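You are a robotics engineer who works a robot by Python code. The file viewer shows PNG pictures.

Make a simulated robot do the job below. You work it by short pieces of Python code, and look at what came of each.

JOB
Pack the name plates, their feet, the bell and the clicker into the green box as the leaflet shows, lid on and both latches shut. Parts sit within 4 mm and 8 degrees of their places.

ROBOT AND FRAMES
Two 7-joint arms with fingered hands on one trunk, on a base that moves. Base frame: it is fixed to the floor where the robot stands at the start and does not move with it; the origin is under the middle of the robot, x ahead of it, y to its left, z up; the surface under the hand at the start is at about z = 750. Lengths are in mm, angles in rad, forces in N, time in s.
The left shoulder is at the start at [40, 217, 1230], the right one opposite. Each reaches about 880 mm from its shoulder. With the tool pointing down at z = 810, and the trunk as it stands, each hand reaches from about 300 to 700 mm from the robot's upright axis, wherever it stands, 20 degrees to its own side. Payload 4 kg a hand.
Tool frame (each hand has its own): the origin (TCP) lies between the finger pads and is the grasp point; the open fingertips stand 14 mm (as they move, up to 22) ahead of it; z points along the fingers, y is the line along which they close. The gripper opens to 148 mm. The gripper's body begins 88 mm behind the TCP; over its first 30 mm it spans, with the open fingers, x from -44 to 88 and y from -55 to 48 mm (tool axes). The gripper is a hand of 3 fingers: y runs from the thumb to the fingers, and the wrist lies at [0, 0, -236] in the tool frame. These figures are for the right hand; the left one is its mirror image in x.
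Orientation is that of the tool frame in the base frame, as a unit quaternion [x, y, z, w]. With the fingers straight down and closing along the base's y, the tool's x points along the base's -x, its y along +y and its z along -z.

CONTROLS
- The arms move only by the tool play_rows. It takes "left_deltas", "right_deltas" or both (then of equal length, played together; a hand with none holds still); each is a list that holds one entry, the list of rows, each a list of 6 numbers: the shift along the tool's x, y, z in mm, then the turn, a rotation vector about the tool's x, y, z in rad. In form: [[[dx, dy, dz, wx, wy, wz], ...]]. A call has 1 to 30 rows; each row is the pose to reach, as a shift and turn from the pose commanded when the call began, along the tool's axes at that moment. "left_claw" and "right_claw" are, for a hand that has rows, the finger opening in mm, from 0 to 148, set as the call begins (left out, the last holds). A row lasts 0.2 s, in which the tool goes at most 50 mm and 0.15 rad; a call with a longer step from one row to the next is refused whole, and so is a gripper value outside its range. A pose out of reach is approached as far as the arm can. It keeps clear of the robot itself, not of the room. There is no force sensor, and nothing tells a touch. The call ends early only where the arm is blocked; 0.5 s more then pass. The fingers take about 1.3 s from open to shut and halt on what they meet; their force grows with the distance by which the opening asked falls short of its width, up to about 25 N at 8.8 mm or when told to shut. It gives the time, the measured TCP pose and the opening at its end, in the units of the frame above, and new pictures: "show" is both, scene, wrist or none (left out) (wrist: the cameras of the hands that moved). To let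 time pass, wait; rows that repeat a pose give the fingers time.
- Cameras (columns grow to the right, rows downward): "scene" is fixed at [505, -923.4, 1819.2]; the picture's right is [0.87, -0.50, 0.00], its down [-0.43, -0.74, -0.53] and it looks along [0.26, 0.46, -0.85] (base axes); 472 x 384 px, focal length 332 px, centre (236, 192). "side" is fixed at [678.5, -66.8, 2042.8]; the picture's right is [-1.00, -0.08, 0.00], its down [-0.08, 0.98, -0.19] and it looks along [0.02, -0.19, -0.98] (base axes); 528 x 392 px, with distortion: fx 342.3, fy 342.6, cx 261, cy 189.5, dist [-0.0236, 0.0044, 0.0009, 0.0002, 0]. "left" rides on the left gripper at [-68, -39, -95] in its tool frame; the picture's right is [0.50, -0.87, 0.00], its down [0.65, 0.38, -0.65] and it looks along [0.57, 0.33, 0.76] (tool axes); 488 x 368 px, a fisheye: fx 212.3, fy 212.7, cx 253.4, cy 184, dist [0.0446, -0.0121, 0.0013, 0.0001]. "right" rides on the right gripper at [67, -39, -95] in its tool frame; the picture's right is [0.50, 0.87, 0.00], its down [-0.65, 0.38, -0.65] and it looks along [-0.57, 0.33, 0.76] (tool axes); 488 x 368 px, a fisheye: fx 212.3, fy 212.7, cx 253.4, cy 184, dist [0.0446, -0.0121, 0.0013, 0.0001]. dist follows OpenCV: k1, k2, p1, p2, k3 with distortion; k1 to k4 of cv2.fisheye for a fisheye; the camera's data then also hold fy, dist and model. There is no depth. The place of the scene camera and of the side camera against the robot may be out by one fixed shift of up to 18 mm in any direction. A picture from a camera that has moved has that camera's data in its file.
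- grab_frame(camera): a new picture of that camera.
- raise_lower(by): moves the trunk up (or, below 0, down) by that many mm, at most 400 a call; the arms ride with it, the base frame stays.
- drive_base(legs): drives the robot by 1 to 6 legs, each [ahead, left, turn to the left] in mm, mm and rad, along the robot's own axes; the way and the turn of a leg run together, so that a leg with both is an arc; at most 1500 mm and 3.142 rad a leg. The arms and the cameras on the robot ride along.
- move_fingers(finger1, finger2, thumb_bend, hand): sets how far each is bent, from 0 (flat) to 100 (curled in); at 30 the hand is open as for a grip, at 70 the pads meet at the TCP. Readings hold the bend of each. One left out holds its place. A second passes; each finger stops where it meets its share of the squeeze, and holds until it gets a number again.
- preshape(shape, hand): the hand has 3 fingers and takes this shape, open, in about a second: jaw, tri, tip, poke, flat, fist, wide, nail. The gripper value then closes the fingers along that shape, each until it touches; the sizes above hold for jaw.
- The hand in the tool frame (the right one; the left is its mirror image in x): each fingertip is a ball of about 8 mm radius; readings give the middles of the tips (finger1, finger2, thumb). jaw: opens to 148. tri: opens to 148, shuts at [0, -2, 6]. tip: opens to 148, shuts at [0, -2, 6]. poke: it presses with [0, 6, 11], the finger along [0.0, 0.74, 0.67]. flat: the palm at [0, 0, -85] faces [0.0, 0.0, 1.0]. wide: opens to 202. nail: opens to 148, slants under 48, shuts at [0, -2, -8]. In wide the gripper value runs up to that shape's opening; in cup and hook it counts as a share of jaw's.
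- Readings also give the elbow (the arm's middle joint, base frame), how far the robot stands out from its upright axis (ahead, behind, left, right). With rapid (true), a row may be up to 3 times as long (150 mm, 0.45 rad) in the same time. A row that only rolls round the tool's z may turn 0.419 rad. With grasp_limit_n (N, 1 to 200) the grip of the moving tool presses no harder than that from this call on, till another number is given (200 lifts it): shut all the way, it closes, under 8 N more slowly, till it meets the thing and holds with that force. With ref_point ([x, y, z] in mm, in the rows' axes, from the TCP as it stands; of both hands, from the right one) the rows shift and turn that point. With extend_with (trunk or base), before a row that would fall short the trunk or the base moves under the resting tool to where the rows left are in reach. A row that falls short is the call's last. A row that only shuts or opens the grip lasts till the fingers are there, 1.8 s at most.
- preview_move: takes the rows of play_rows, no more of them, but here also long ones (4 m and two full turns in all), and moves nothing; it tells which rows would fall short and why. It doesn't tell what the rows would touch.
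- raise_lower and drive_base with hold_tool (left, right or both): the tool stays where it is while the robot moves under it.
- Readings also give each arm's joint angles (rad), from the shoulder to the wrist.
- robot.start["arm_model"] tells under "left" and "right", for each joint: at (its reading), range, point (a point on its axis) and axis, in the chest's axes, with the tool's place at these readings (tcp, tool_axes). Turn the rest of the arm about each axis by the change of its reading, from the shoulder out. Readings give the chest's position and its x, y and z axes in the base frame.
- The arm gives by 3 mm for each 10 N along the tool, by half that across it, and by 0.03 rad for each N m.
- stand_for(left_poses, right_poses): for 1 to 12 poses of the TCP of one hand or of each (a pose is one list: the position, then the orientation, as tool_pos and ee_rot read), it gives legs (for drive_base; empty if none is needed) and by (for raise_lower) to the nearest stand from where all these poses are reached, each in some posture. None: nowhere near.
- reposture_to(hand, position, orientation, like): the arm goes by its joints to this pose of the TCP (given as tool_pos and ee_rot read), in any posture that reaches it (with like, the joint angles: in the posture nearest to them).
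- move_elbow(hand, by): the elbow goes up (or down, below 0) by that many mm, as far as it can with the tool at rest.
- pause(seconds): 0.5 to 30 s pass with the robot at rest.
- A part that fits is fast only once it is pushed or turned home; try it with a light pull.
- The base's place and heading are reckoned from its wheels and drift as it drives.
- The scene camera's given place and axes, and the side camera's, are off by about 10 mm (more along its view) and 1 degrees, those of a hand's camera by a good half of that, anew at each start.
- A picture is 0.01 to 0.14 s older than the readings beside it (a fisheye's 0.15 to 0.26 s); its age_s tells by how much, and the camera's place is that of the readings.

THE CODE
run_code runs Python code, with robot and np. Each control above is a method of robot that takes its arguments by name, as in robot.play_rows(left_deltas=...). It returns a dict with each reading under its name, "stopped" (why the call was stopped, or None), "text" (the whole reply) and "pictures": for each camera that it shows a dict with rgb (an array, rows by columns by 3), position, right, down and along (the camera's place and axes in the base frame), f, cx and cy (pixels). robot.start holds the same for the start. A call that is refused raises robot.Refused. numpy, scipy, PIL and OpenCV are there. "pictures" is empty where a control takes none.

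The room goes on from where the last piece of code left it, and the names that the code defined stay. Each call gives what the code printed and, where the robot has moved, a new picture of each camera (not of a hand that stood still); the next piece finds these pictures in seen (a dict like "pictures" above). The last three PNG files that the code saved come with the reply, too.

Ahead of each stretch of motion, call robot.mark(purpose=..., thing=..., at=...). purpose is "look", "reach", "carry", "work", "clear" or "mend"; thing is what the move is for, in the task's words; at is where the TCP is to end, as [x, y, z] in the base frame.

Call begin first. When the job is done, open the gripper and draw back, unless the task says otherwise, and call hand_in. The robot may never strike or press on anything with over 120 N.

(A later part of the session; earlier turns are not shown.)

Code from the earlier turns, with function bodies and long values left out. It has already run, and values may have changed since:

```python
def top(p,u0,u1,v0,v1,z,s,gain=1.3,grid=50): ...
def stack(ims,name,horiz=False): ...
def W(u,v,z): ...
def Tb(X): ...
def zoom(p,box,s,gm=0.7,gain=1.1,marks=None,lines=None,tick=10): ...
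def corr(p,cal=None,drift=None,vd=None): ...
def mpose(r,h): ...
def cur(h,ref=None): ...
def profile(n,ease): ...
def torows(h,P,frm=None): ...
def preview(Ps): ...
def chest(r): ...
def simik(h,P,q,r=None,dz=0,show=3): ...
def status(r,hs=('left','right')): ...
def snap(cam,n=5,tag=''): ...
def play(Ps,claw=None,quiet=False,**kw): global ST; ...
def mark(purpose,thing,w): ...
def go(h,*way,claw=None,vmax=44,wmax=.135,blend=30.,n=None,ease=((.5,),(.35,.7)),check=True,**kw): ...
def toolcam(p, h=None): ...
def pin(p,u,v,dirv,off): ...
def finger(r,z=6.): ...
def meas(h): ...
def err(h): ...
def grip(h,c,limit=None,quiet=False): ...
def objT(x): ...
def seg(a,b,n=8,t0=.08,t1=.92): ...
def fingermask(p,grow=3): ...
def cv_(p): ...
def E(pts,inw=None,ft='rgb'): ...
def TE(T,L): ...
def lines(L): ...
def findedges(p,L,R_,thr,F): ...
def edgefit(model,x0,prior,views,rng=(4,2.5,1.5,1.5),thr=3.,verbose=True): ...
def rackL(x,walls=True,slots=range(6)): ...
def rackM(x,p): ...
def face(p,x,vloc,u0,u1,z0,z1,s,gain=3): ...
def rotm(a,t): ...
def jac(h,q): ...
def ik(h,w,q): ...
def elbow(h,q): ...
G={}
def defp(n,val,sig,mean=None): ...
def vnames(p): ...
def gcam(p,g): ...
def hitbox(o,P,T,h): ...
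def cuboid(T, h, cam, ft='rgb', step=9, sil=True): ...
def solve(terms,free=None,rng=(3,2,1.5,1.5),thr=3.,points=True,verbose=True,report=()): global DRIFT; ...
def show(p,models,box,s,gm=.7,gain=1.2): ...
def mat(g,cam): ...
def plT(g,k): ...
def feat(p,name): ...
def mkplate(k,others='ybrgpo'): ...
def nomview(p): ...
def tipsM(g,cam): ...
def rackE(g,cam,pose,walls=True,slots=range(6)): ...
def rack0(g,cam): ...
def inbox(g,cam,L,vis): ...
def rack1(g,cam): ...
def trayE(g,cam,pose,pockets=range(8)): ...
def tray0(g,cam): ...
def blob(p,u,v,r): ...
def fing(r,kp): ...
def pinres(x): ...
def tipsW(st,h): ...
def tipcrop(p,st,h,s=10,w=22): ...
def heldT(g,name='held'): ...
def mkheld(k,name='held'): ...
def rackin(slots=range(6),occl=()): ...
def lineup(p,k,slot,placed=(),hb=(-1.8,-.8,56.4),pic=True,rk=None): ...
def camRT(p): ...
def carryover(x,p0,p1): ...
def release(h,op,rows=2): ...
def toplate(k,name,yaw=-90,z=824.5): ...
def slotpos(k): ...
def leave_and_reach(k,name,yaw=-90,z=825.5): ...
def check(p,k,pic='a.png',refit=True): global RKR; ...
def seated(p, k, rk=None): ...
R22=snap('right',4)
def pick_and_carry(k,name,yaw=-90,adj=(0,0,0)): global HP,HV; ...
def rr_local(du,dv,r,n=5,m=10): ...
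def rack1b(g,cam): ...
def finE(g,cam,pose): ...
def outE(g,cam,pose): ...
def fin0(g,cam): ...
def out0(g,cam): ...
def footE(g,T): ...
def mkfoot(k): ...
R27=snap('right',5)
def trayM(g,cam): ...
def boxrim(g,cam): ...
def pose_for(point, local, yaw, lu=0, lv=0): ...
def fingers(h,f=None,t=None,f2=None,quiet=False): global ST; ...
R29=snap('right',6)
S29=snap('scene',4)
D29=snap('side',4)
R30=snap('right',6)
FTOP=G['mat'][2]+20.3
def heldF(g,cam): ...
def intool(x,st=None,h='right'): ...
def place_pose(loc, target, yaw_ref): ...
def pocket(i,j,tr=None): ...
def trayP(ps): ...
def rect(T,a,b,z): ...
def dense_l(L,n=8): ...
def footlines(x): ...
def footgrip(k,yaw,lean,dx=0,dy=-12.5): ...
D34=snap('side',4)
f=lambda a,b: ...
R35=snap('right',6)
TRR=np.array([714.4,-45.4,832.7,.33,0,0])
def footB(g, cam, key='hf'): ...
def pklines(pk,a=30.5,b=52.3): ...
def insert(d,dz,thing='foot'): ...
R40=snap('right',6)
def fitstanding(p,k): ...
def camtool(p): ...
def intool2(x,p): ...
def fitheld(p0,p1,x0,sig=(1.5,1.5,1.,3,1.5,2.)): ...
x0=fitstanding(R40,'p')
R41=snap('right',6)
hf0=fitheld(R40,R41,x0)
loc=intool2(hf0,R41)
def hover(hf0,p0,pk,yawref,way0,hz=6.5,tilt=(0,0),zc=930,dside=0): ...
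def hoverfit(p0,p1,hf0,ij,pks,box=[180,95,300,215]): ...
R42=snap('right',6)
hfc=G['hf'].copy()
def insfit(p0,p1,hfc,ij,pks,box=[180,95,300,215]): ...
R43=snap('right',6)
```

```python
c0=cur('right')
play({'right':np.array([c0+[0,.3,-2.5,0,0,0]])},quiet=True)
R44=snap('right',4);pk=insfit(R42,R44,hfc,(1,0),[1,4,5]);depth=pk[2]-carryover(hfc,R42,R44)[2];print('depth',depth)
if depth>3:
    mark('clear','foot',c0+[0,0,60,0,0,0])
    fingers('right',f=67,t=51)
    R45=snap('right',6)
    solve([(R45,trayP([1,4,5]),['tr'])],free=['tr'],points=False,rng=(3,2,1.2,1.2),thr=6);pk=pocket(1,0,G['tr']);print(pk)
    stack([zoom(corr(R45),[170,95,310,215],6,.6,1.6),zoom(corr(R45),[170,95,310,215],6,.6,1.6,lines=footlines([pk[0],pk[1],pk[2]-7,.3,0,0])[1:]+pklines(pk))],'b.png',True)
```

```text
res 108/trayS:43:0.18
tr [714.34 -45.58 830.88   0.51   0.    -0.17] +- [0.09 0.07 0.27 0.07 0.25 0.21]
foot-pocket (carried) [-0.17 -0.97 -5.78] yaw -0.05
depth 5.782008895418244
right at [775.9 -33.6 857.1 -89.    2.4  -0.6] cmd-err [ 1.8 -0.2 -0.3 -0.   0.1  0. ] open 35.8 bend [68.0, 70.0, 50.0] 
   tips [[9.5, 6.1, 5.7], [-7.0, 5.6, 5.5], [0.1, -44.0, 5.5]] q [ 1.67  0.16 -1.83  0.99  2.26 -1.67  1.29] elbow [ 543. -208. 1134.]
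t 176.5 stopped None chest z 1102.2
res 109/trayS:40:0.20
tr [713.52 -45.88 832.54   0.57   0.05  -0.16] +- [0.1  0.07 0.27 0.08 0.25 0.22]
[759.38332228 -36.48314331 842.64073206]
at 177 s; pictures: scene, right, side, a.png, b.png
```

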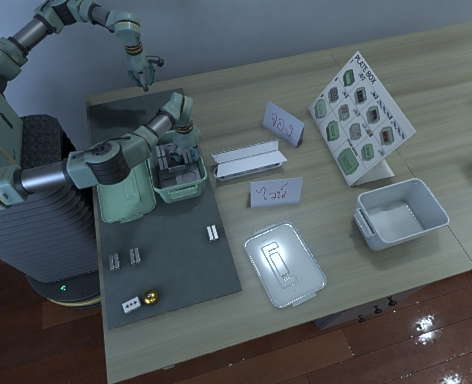

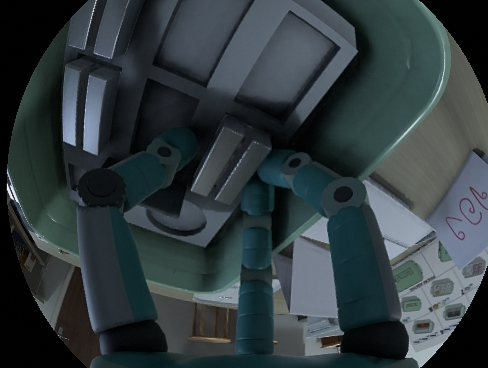

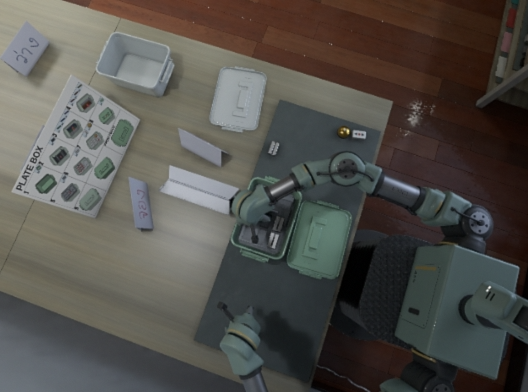

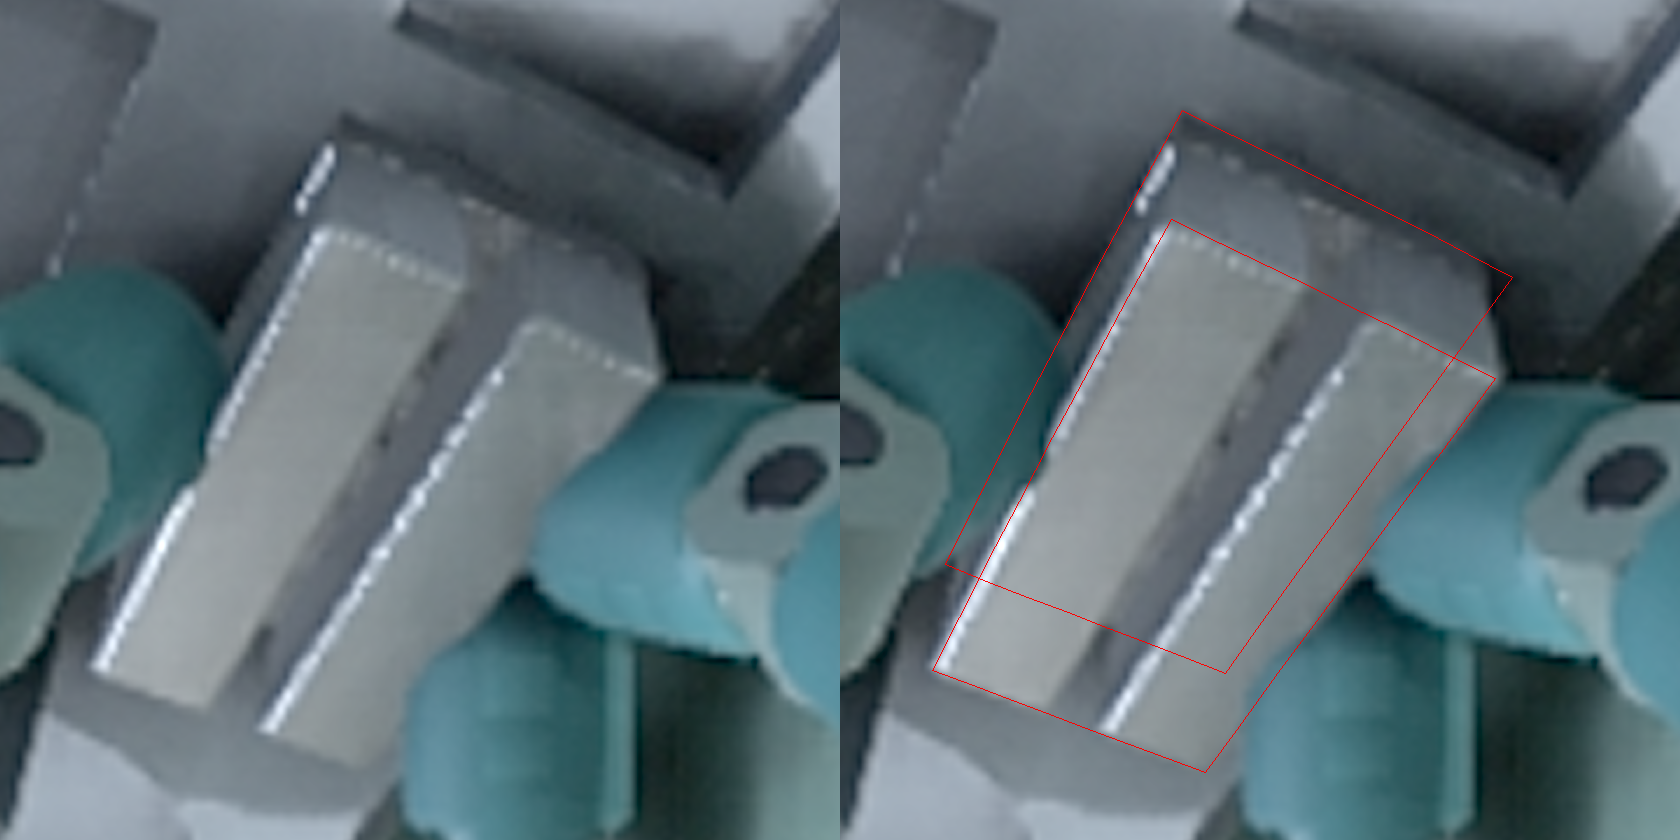

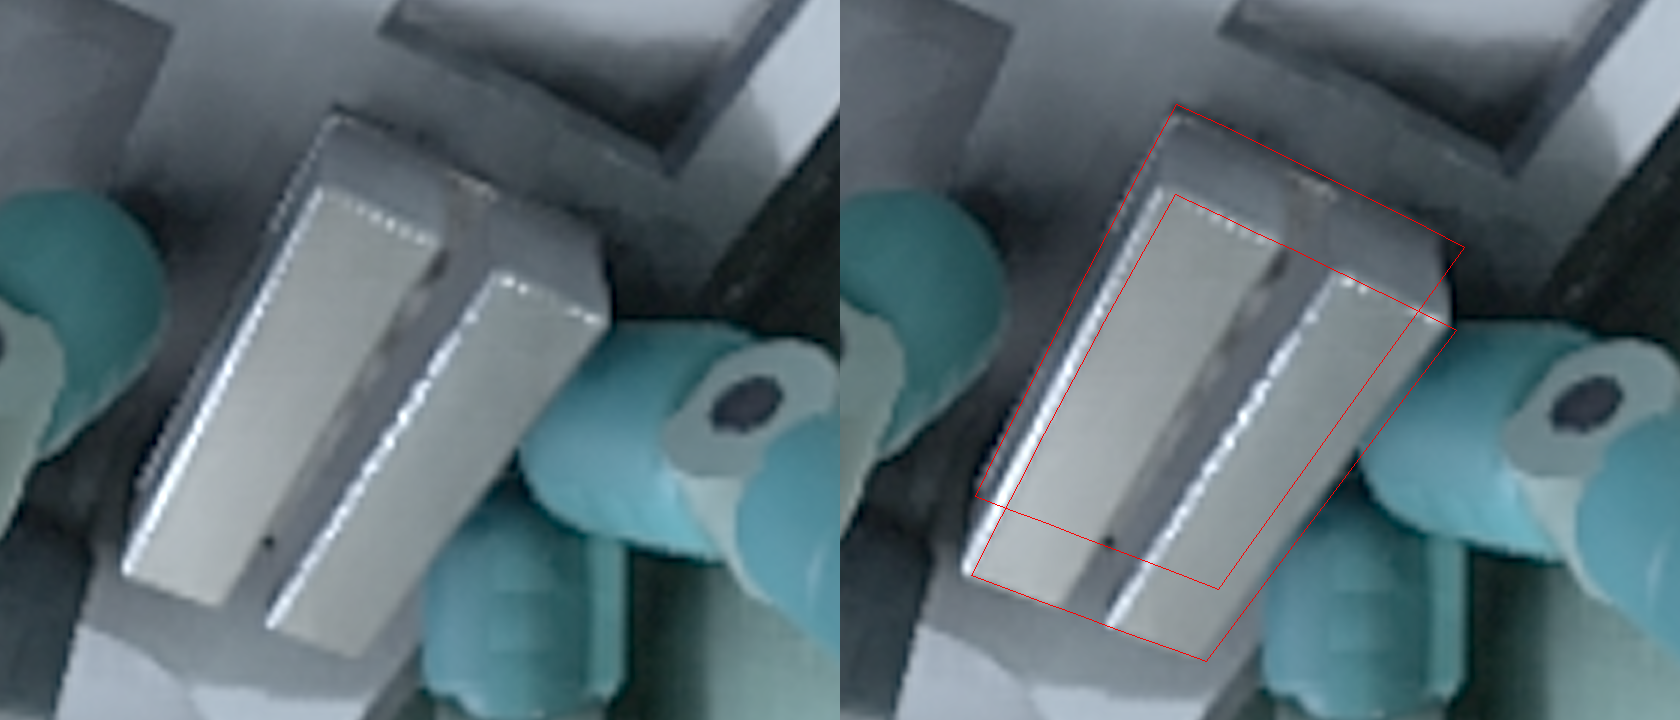

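```python
G['ft_o']=np.array([777.3,-314.5,.3])
def tofoot(k,dz=-1,dx=0,dy=-18,lean=2.5,yaw=-90,dside=-1.5):
    c0=cur('right');w=footgrip(k,yaw,lean,dx=dx,dy=dy);w[2]+=dz;print(w.round(1))
    mark('reach','foot',w)
    go('right',c0+[0,0,22,0,0,0],[c0[0]+dside,c0[1],918,*c0[3:]],[c0[0]+(w[0]-c0[0])*.8,-245,918,*w[3:]],[w[0],w[1],845,*w[3:]],w,blend=22,ease=((.35,.75),(.3,.65)))
tofoot('o')
R46=snap('right',6)
x0=fitstanding(R46,'o');print(intool2(x0,R46)[0])
stack([zoom(corr(R46),[150,75,330,235],5,.6,1.3),zoom(corr(R46),[150,75,330,235],5,.6,1.3,lines=footlines(x0))],'a.png',True)
```

```text
[ 795.  -314.4  781.8  -89.7    2.5    0. ]
right at [ 793.8 -314.5  783.5  -89.9    2.5    0.1] cmd-err [-1.3 -0.1  1.7 -0.2  0.   0.1] open 36.8 bend [67.0, 67.0, 51.0] 
   tips [[11.2, 7.3, 7.1], [-10.9, 5.8, 6.2], [0.2, -42.7, 5.8]] q [ 1.5   0.55 -1.74  0.79  2.13 -1.59  0.7 ] elbow [ 506. -346. 1068.]
t 180.2 stopped None chest z 1097.0
res 110/heldF:47:0.11
hf [ 777.28 -312.94  763.82   -0.02   -0.23   -0.13] +- [0.13 0.27 0.3  0.15 0.24 0.27]
[  0.59370671 -20.01653551  17.25304015]
at 180 s; pictures: scene, right, side, a.png
```

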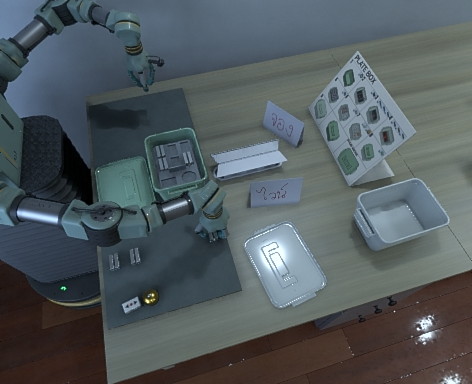

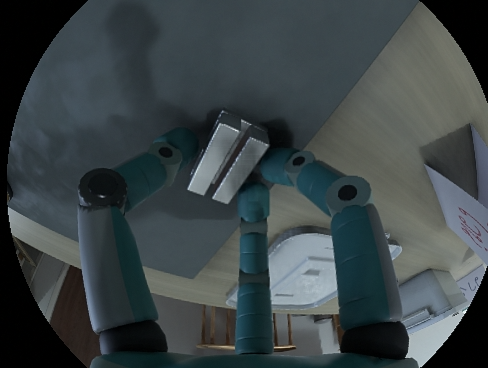

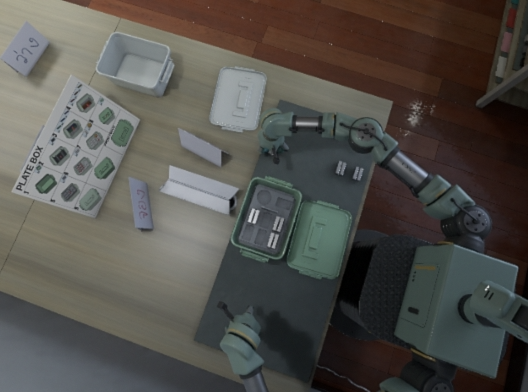

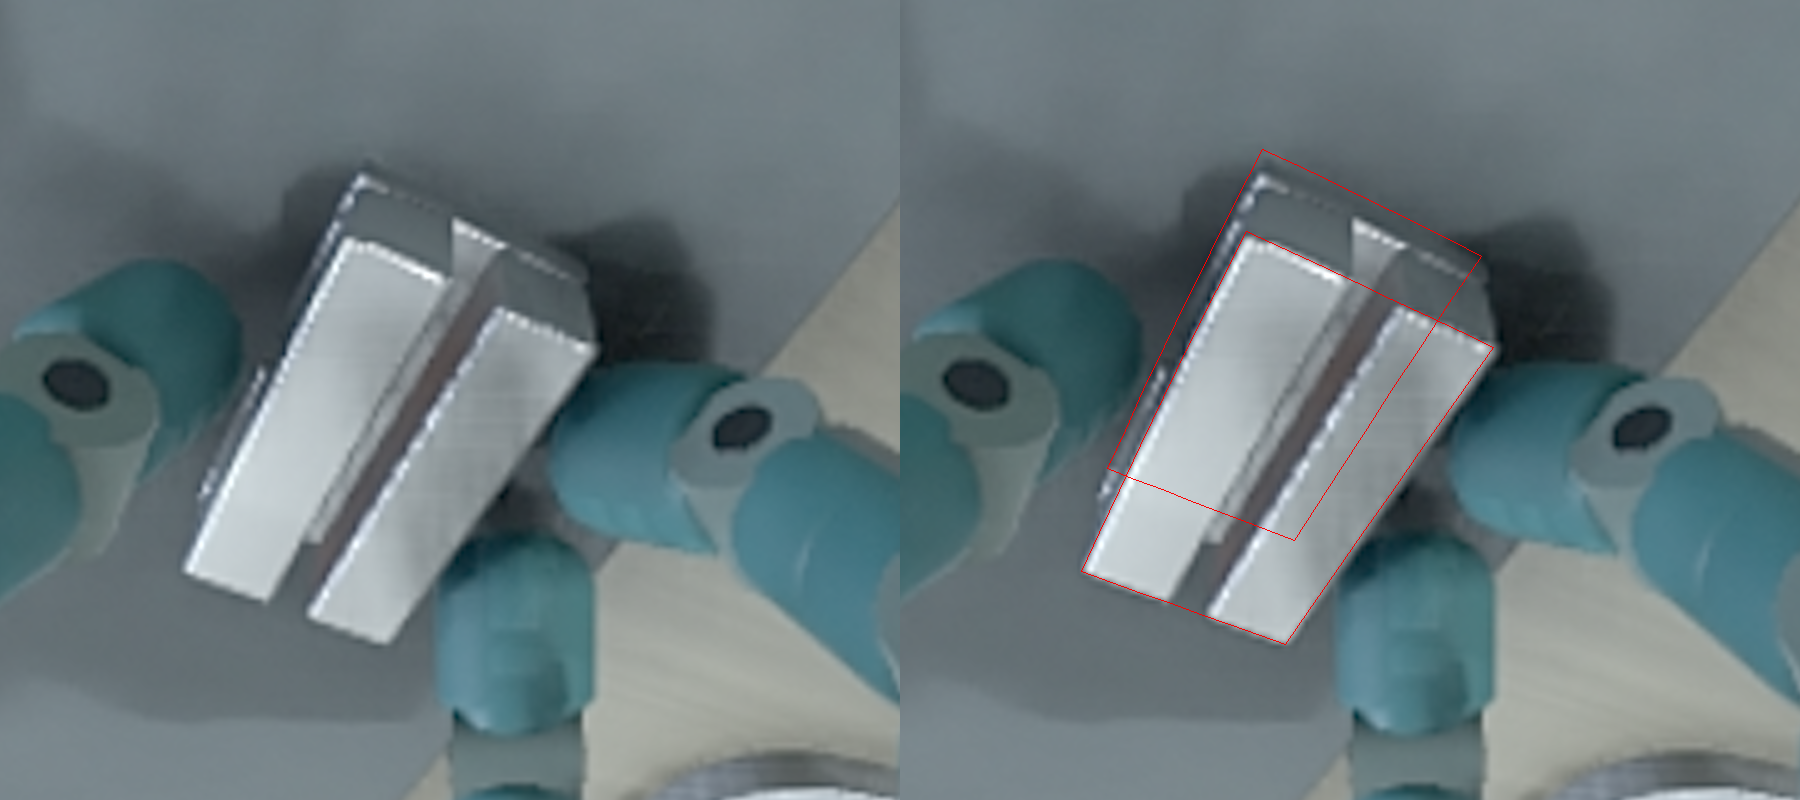

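```python
fingers('right',f=69,t=57)
R47=snap('right',6)
hf0=fitheld(R46,R47,x0);print(intool2(hf0,R47)[0])
stack([zoom(corr(R47),[180,95,300,215],7,.6,1.3),zoom(corr(R47),[180,95,300,215],7,.6,1.3,lines=footlines(G['hf']))],'a.png',True)
```

```text
right at [ 793.7 -314.4  783.3  -89.9    2.5    0.1] cmd-err [-1.3 -0.   1.5 -0.2  0.   0.1] open 25.6 bend [69.0, 69.0, 55.0] 
   tips [[9.4, 4.8, 5.9], [-7.9, 5.4, 6.5], [-0.4, -34.2, 5.1]] q [ 1.5   0.55 -1.74  0.79  2.13 -1.59  0.7 ] elbow [ 506. -346. 1068.]
t 181.5 stopped None chest z 1097.0
guess [ 782.1 -312.9  763.5   -0.    -0.2   -0.1] slide 4.9
res 111/heldF:37:0.09
hf [ 782.29 -314.15  763.65    0.17    0.23   -0.8 ] +- [0.28 0.45 0.46 0.19 0.41 0.64]
[ -0.62009708 -15.01503077  17.34461052]
at 182 s; pictures: scene, right, side, a.png
```

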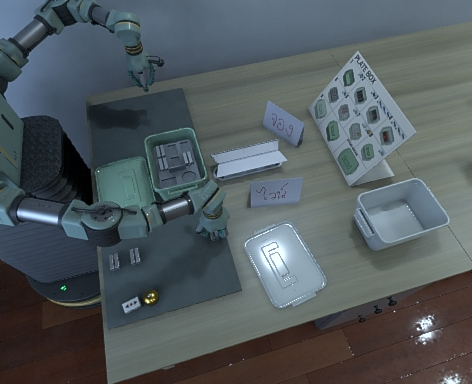

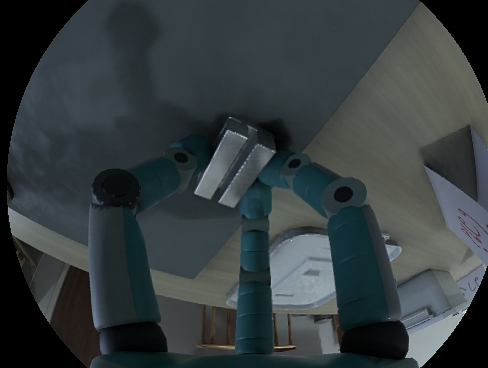

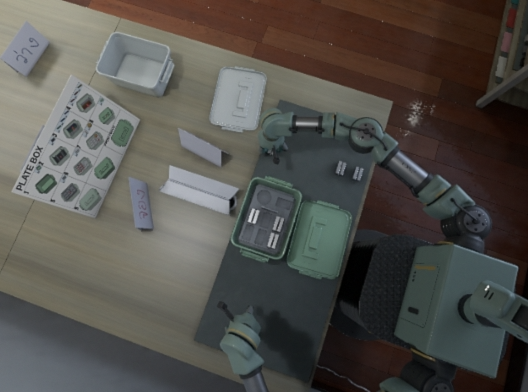

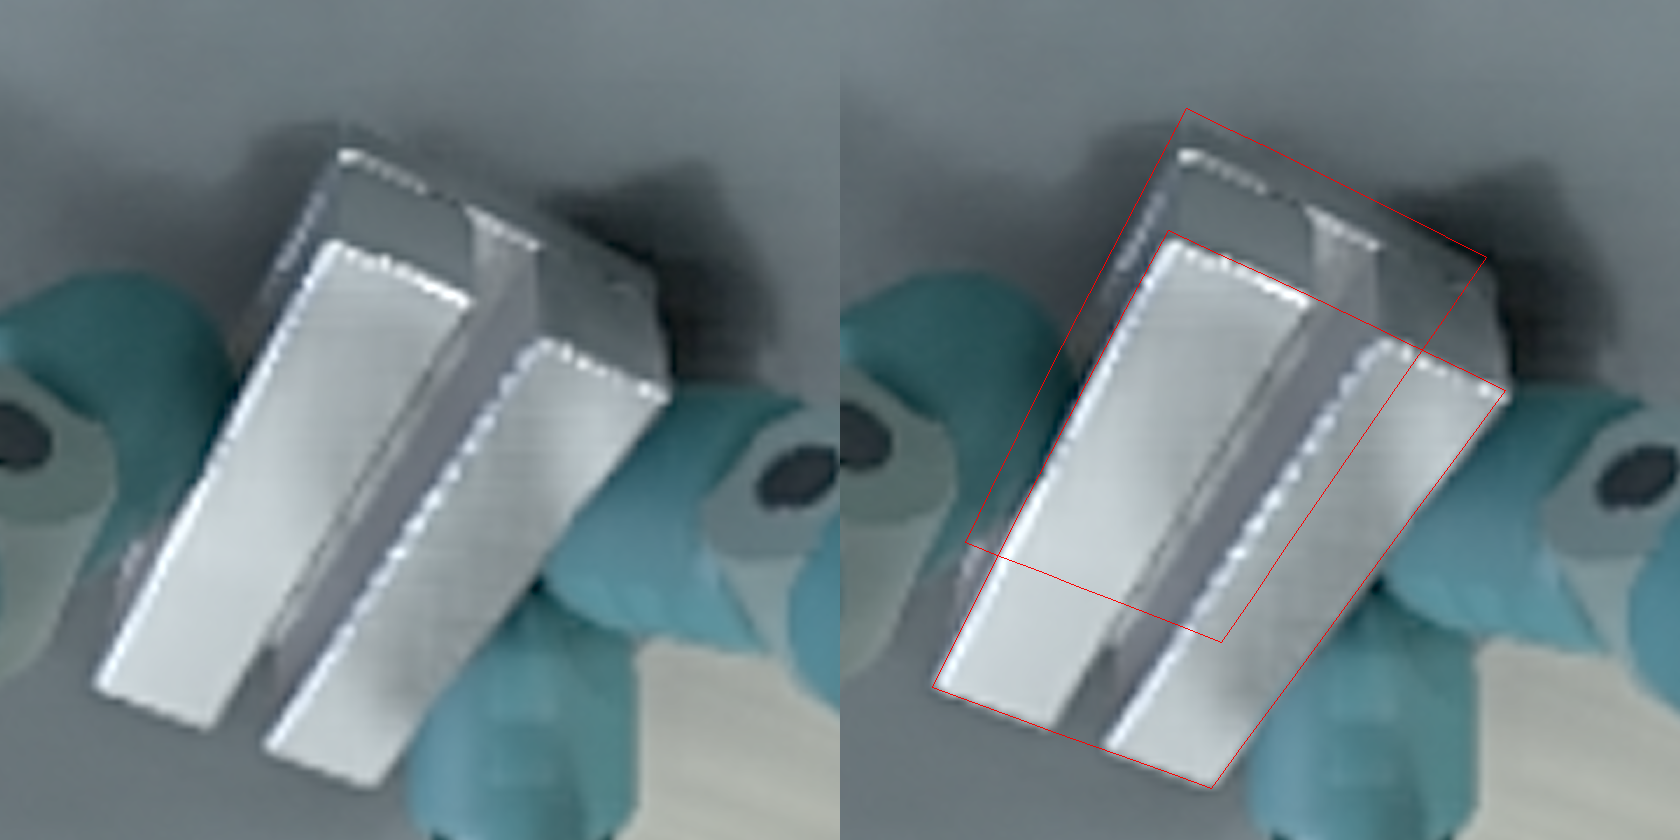

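```python
hf0=hf0+[0,-1.3,-1.8,-.4,0,0]
hover(hf0,R47,pocket(1,1,TRR),-90,(785,-262),hz=5,tilt=(0,-1),dside=-2)
R48=snap('right',6)
pk=hoverfit(R47,R48,hf0,(1,1),[1,4])
```

```text
target [774.1  26.2 867.5 -89.3   2.7  -0.1]
right at [773.6  25.7 868.6 -89.4   2.6   0.2] cmd-err [-0.6 -0.5  1.1 -0.1 -0.1  0.3] open 25.1 bend [69.0, 69.0, 55.0] 
   tips [[8.9, 4.7, 4.5], [-8.2, 4.4, 4.6], [-0.4, -34.2, 5.1]] q [ 1.66  0.02 -1.78  0.87  2.27 -1.73  1.35] elbow [ 548. -159. 1127.]
t 185.4 stopped None chest z 1100.2
carried [759.5  22.7 848.1   0.3   0.1  -0.8]
res 112/trayS:16:0.11
tr [714.24 -47.72 833.14   0.63  -0.13  -0.03] +- [0.2  0.28 0.37 0.16 0.23 0.29]
res 112/footB:48:0.20
hf [760.1   22.67 849.2    0.7   -1.31  -2.19] +- [0.26 0.18 0.29 0.19 0.24 0.75]
pocket [759.46  21.96 842.96] foot-pocket [0.64 0.71 6.24] yaw 0.07
at 185 s; pictures: scene, right, side, a.png, b.png
```

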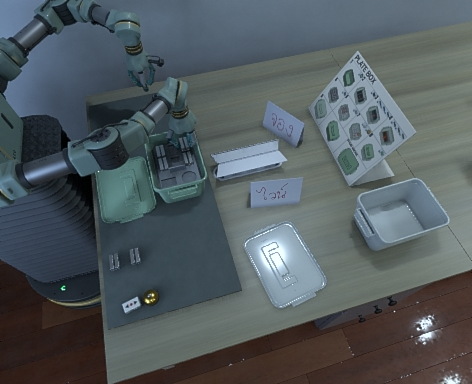

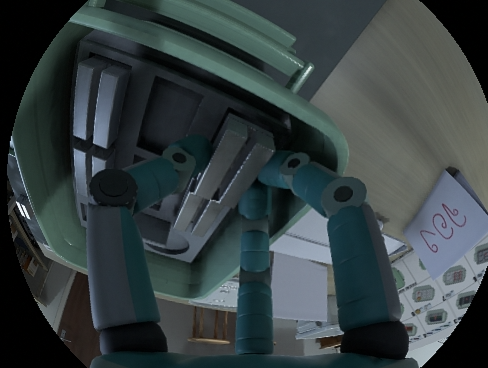

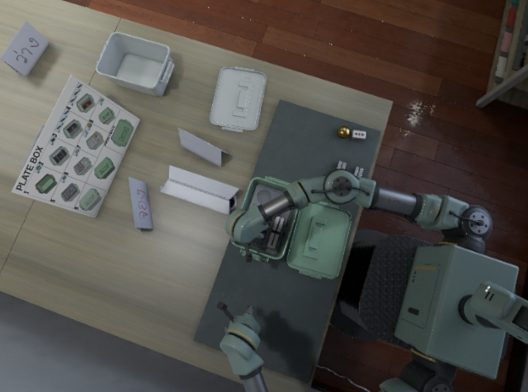

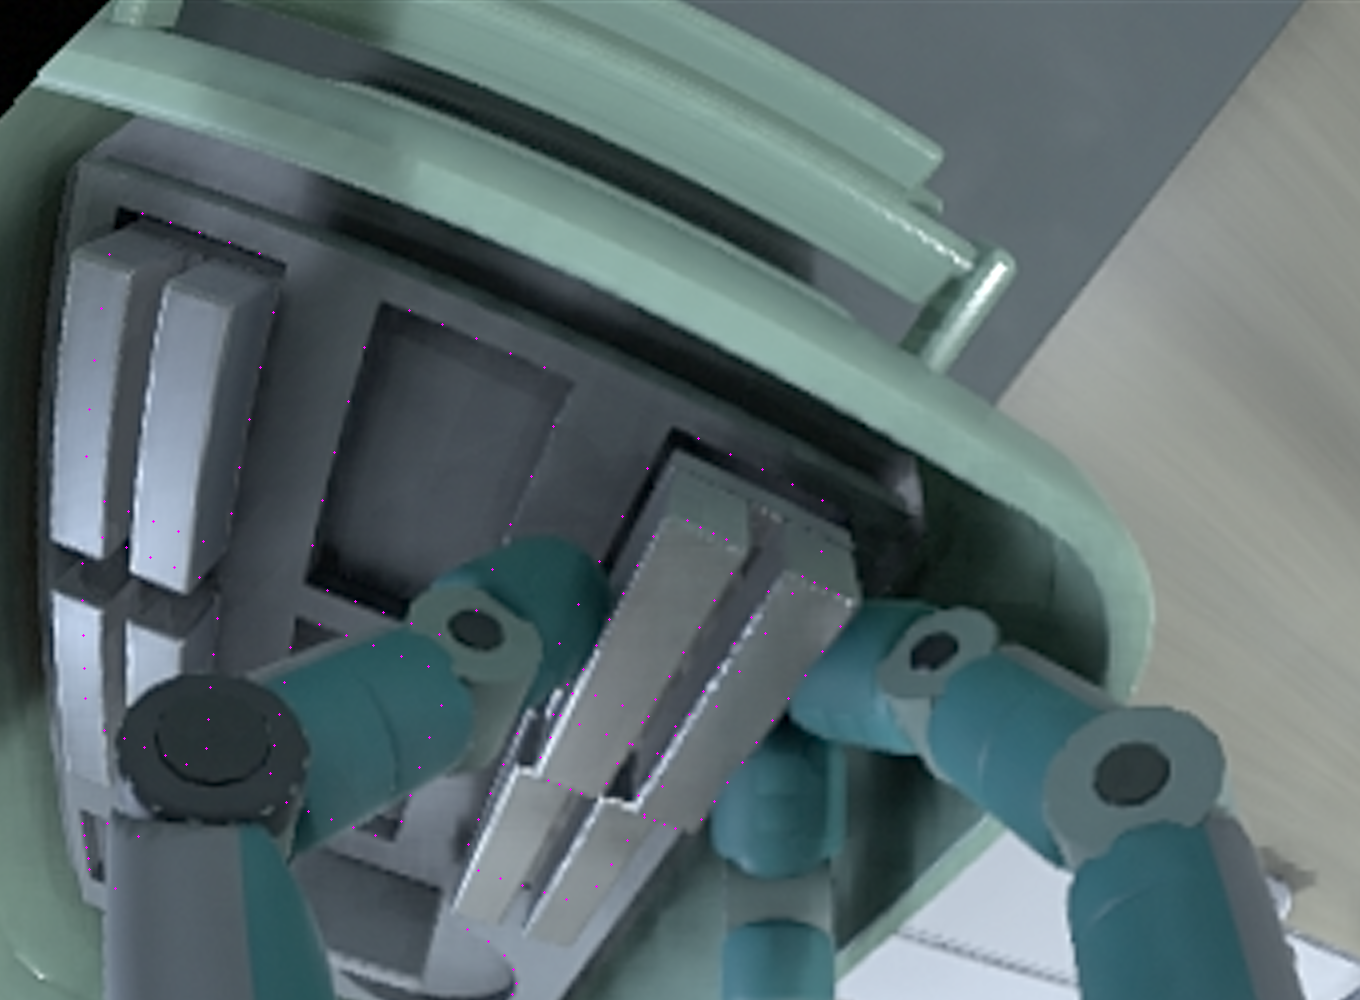

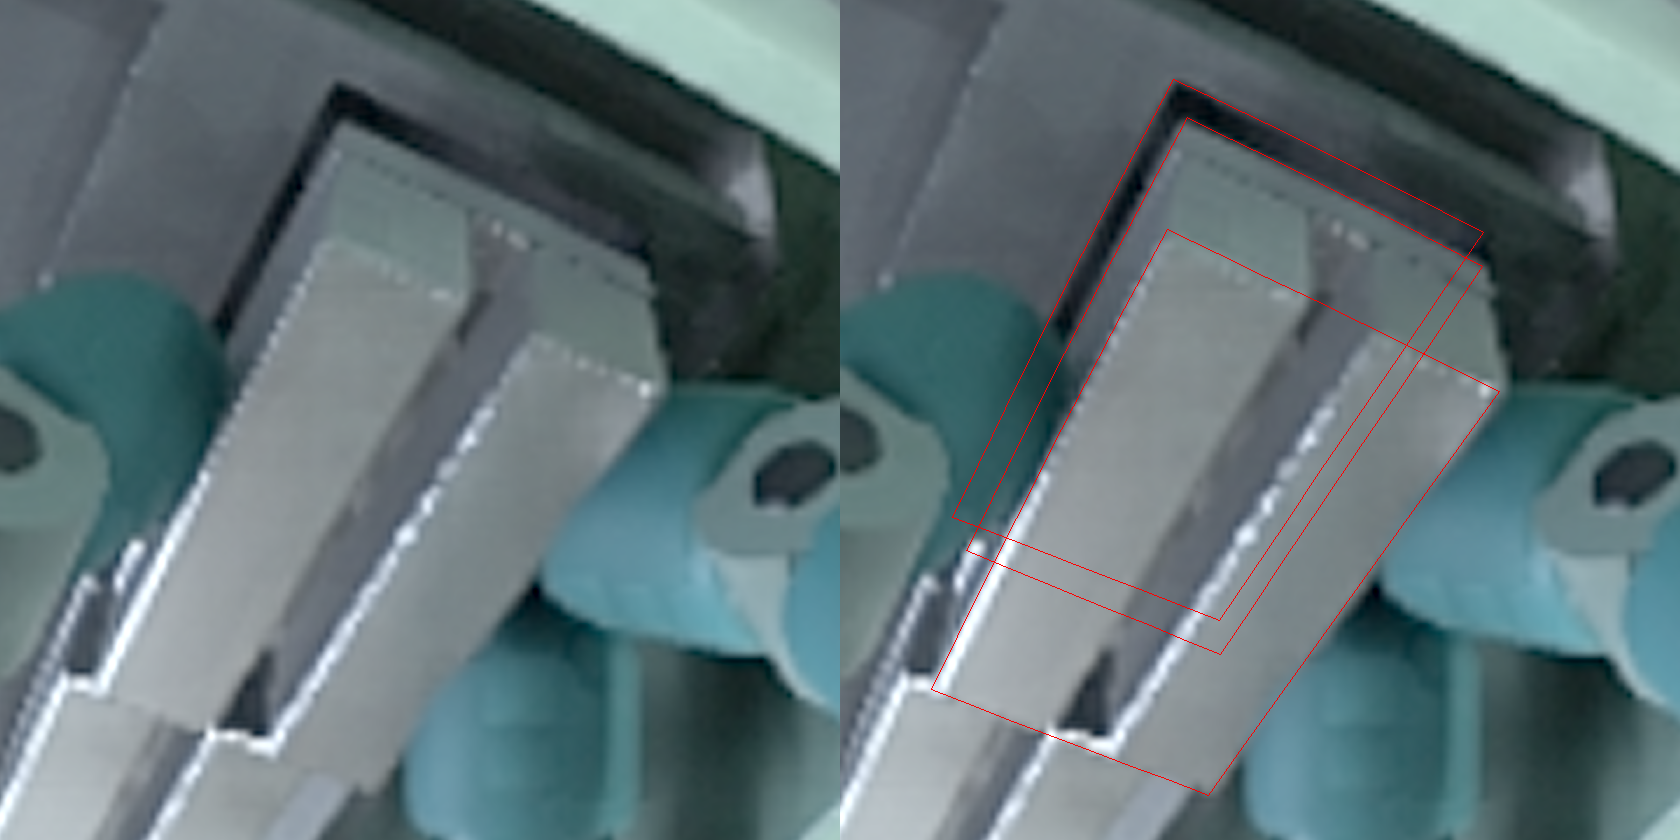

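```python
hfc=G['hf'].copy();hfc[0]+=.2
insert([-.65,.1,0.],10.3)
R49=snap('right',6);pk=insfit(R48,R49,hfc,(1,1),[1,4])
```

```text
right at [773.3  25.9 858.4 -89.2   2.7   0.3] cmd-err [-0.2 -0.3  1.2  0.1 -0.1  0.4] open 27.3 bend [69.0, 69.0, 55.0] 
   tips [[8.5, 5.2, 5.6], [-9.2, 5.5, 5.5], [0.0, -36.7, 5.0]] q [ 1.68  0.02 -1.84  0.87  2.31 -1.68  1.32] elbow [ 548. -158. 1127.]
t 186.6 stopped None chest z 1091.2
res 113/trayS:14:0.08
tr [714.24 -47.03 833.74   0.51  -0.02   0.01] +- [0.17 0.4  0.44 0.21 0.28 0.3 ]
foot-pocket (carried) [ 0.98 -0.17 -3.4 ] yaw 0.27
at 187 s; pictures: scene, right, side, a.png
```

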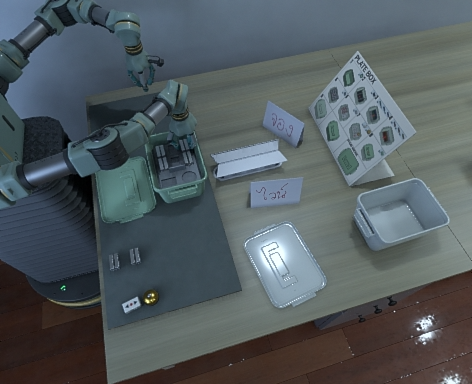

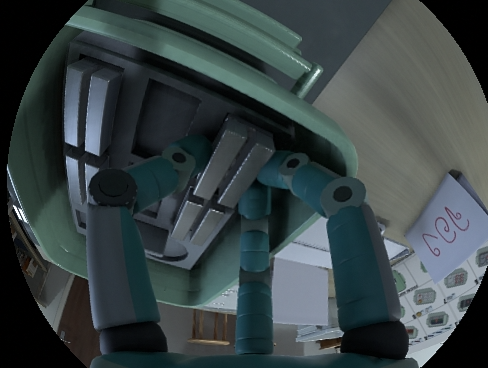

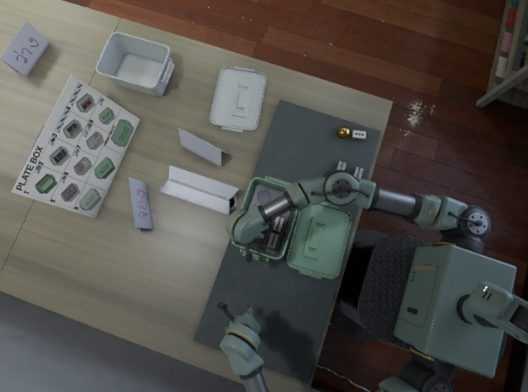

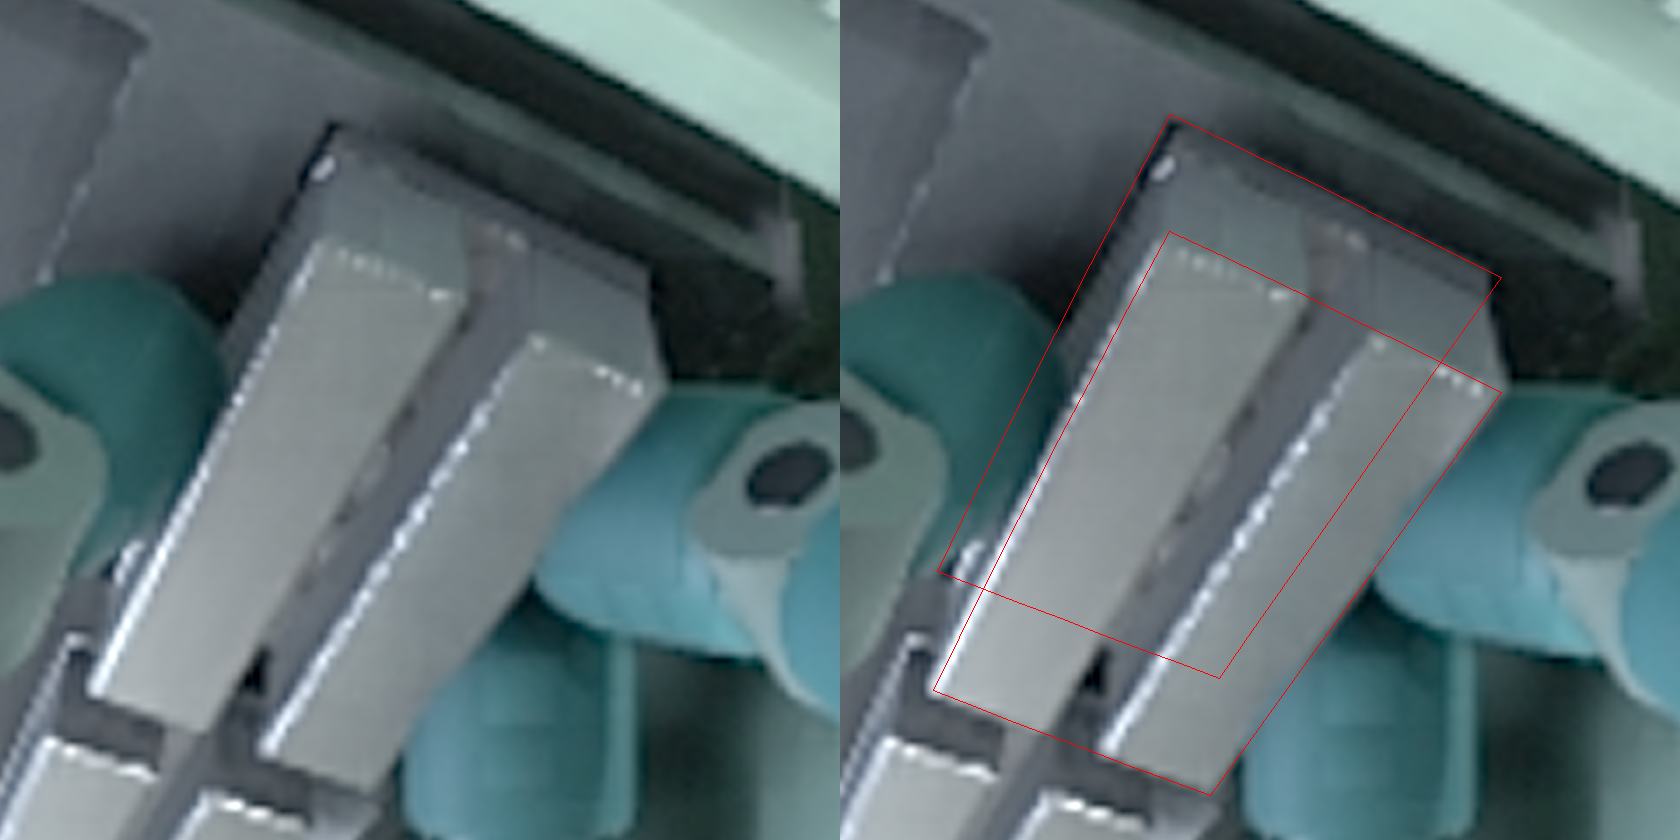

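```python
c0=cur('right');mark('clear','foot',c0+[0,0,60,0,0,0])
fingers('right',f=67,t=51)
R50=snap('right',6)
solve([(R50,trayP([1,4]),['tr'])],free=['tr'],points=False,rng=(3,2,1.2,1.2),thr=6);pk=pocket(1,1,G['tr']);print(pk)
stack([zoom(corr(R50),[170,95,310,215],6,.6,1.6),zoom(corr(R50),[170,95,310,215],6,.6,1.6,lines=footlines([pk[0],pk[1],pk[2]-7,.3,0,0])[1:]+pklines(pk))],'b.png',True)
ims=[]
for p in (R29,R30,R35,R27,R22):
    try: ims.append(top(corr(p),410,550,-370,-280,FTOP,4,1.6,grid=20))
    except Exception as e: print(e)
stack(ims,'a.png',True)
ims=[top(corr(p),410,810,-370,-280,FTOP,3,1.1,grid=20) for p in (D29,D34,S29)]
stack(ims,'c.png',True)
```

```text
right at [774.2  26.3 857.8 -89.3   2.5   0.1] cmd-err [ 0.8  0.   0.6  0.  -0.2  0.2] open 35.8 bend [69.0, 68.0, 51.0] 
   tips [[6.1, 7.2, 6.7], [-10.3, 6.8, 6.3], [-0.5, -43.8, 6.5]] q [ 1.68  0.02 -1.84  0.86  2.31 -1.68  1.32] elbow [ 548. -158. 1127.]
t 188.1 stopped None chest z 1091.8
res 114/trayS:16:0.10
tr [716.41 -44.06 833.16   0.24  -0.11   0.02] +- [0.16 0.28 0.32 0.14 0.22 0.29]
[762.1156675   25.30557808 842.98537374]
at 188 s; pictures: scene, right, side, b.png, a.png, c.png
```

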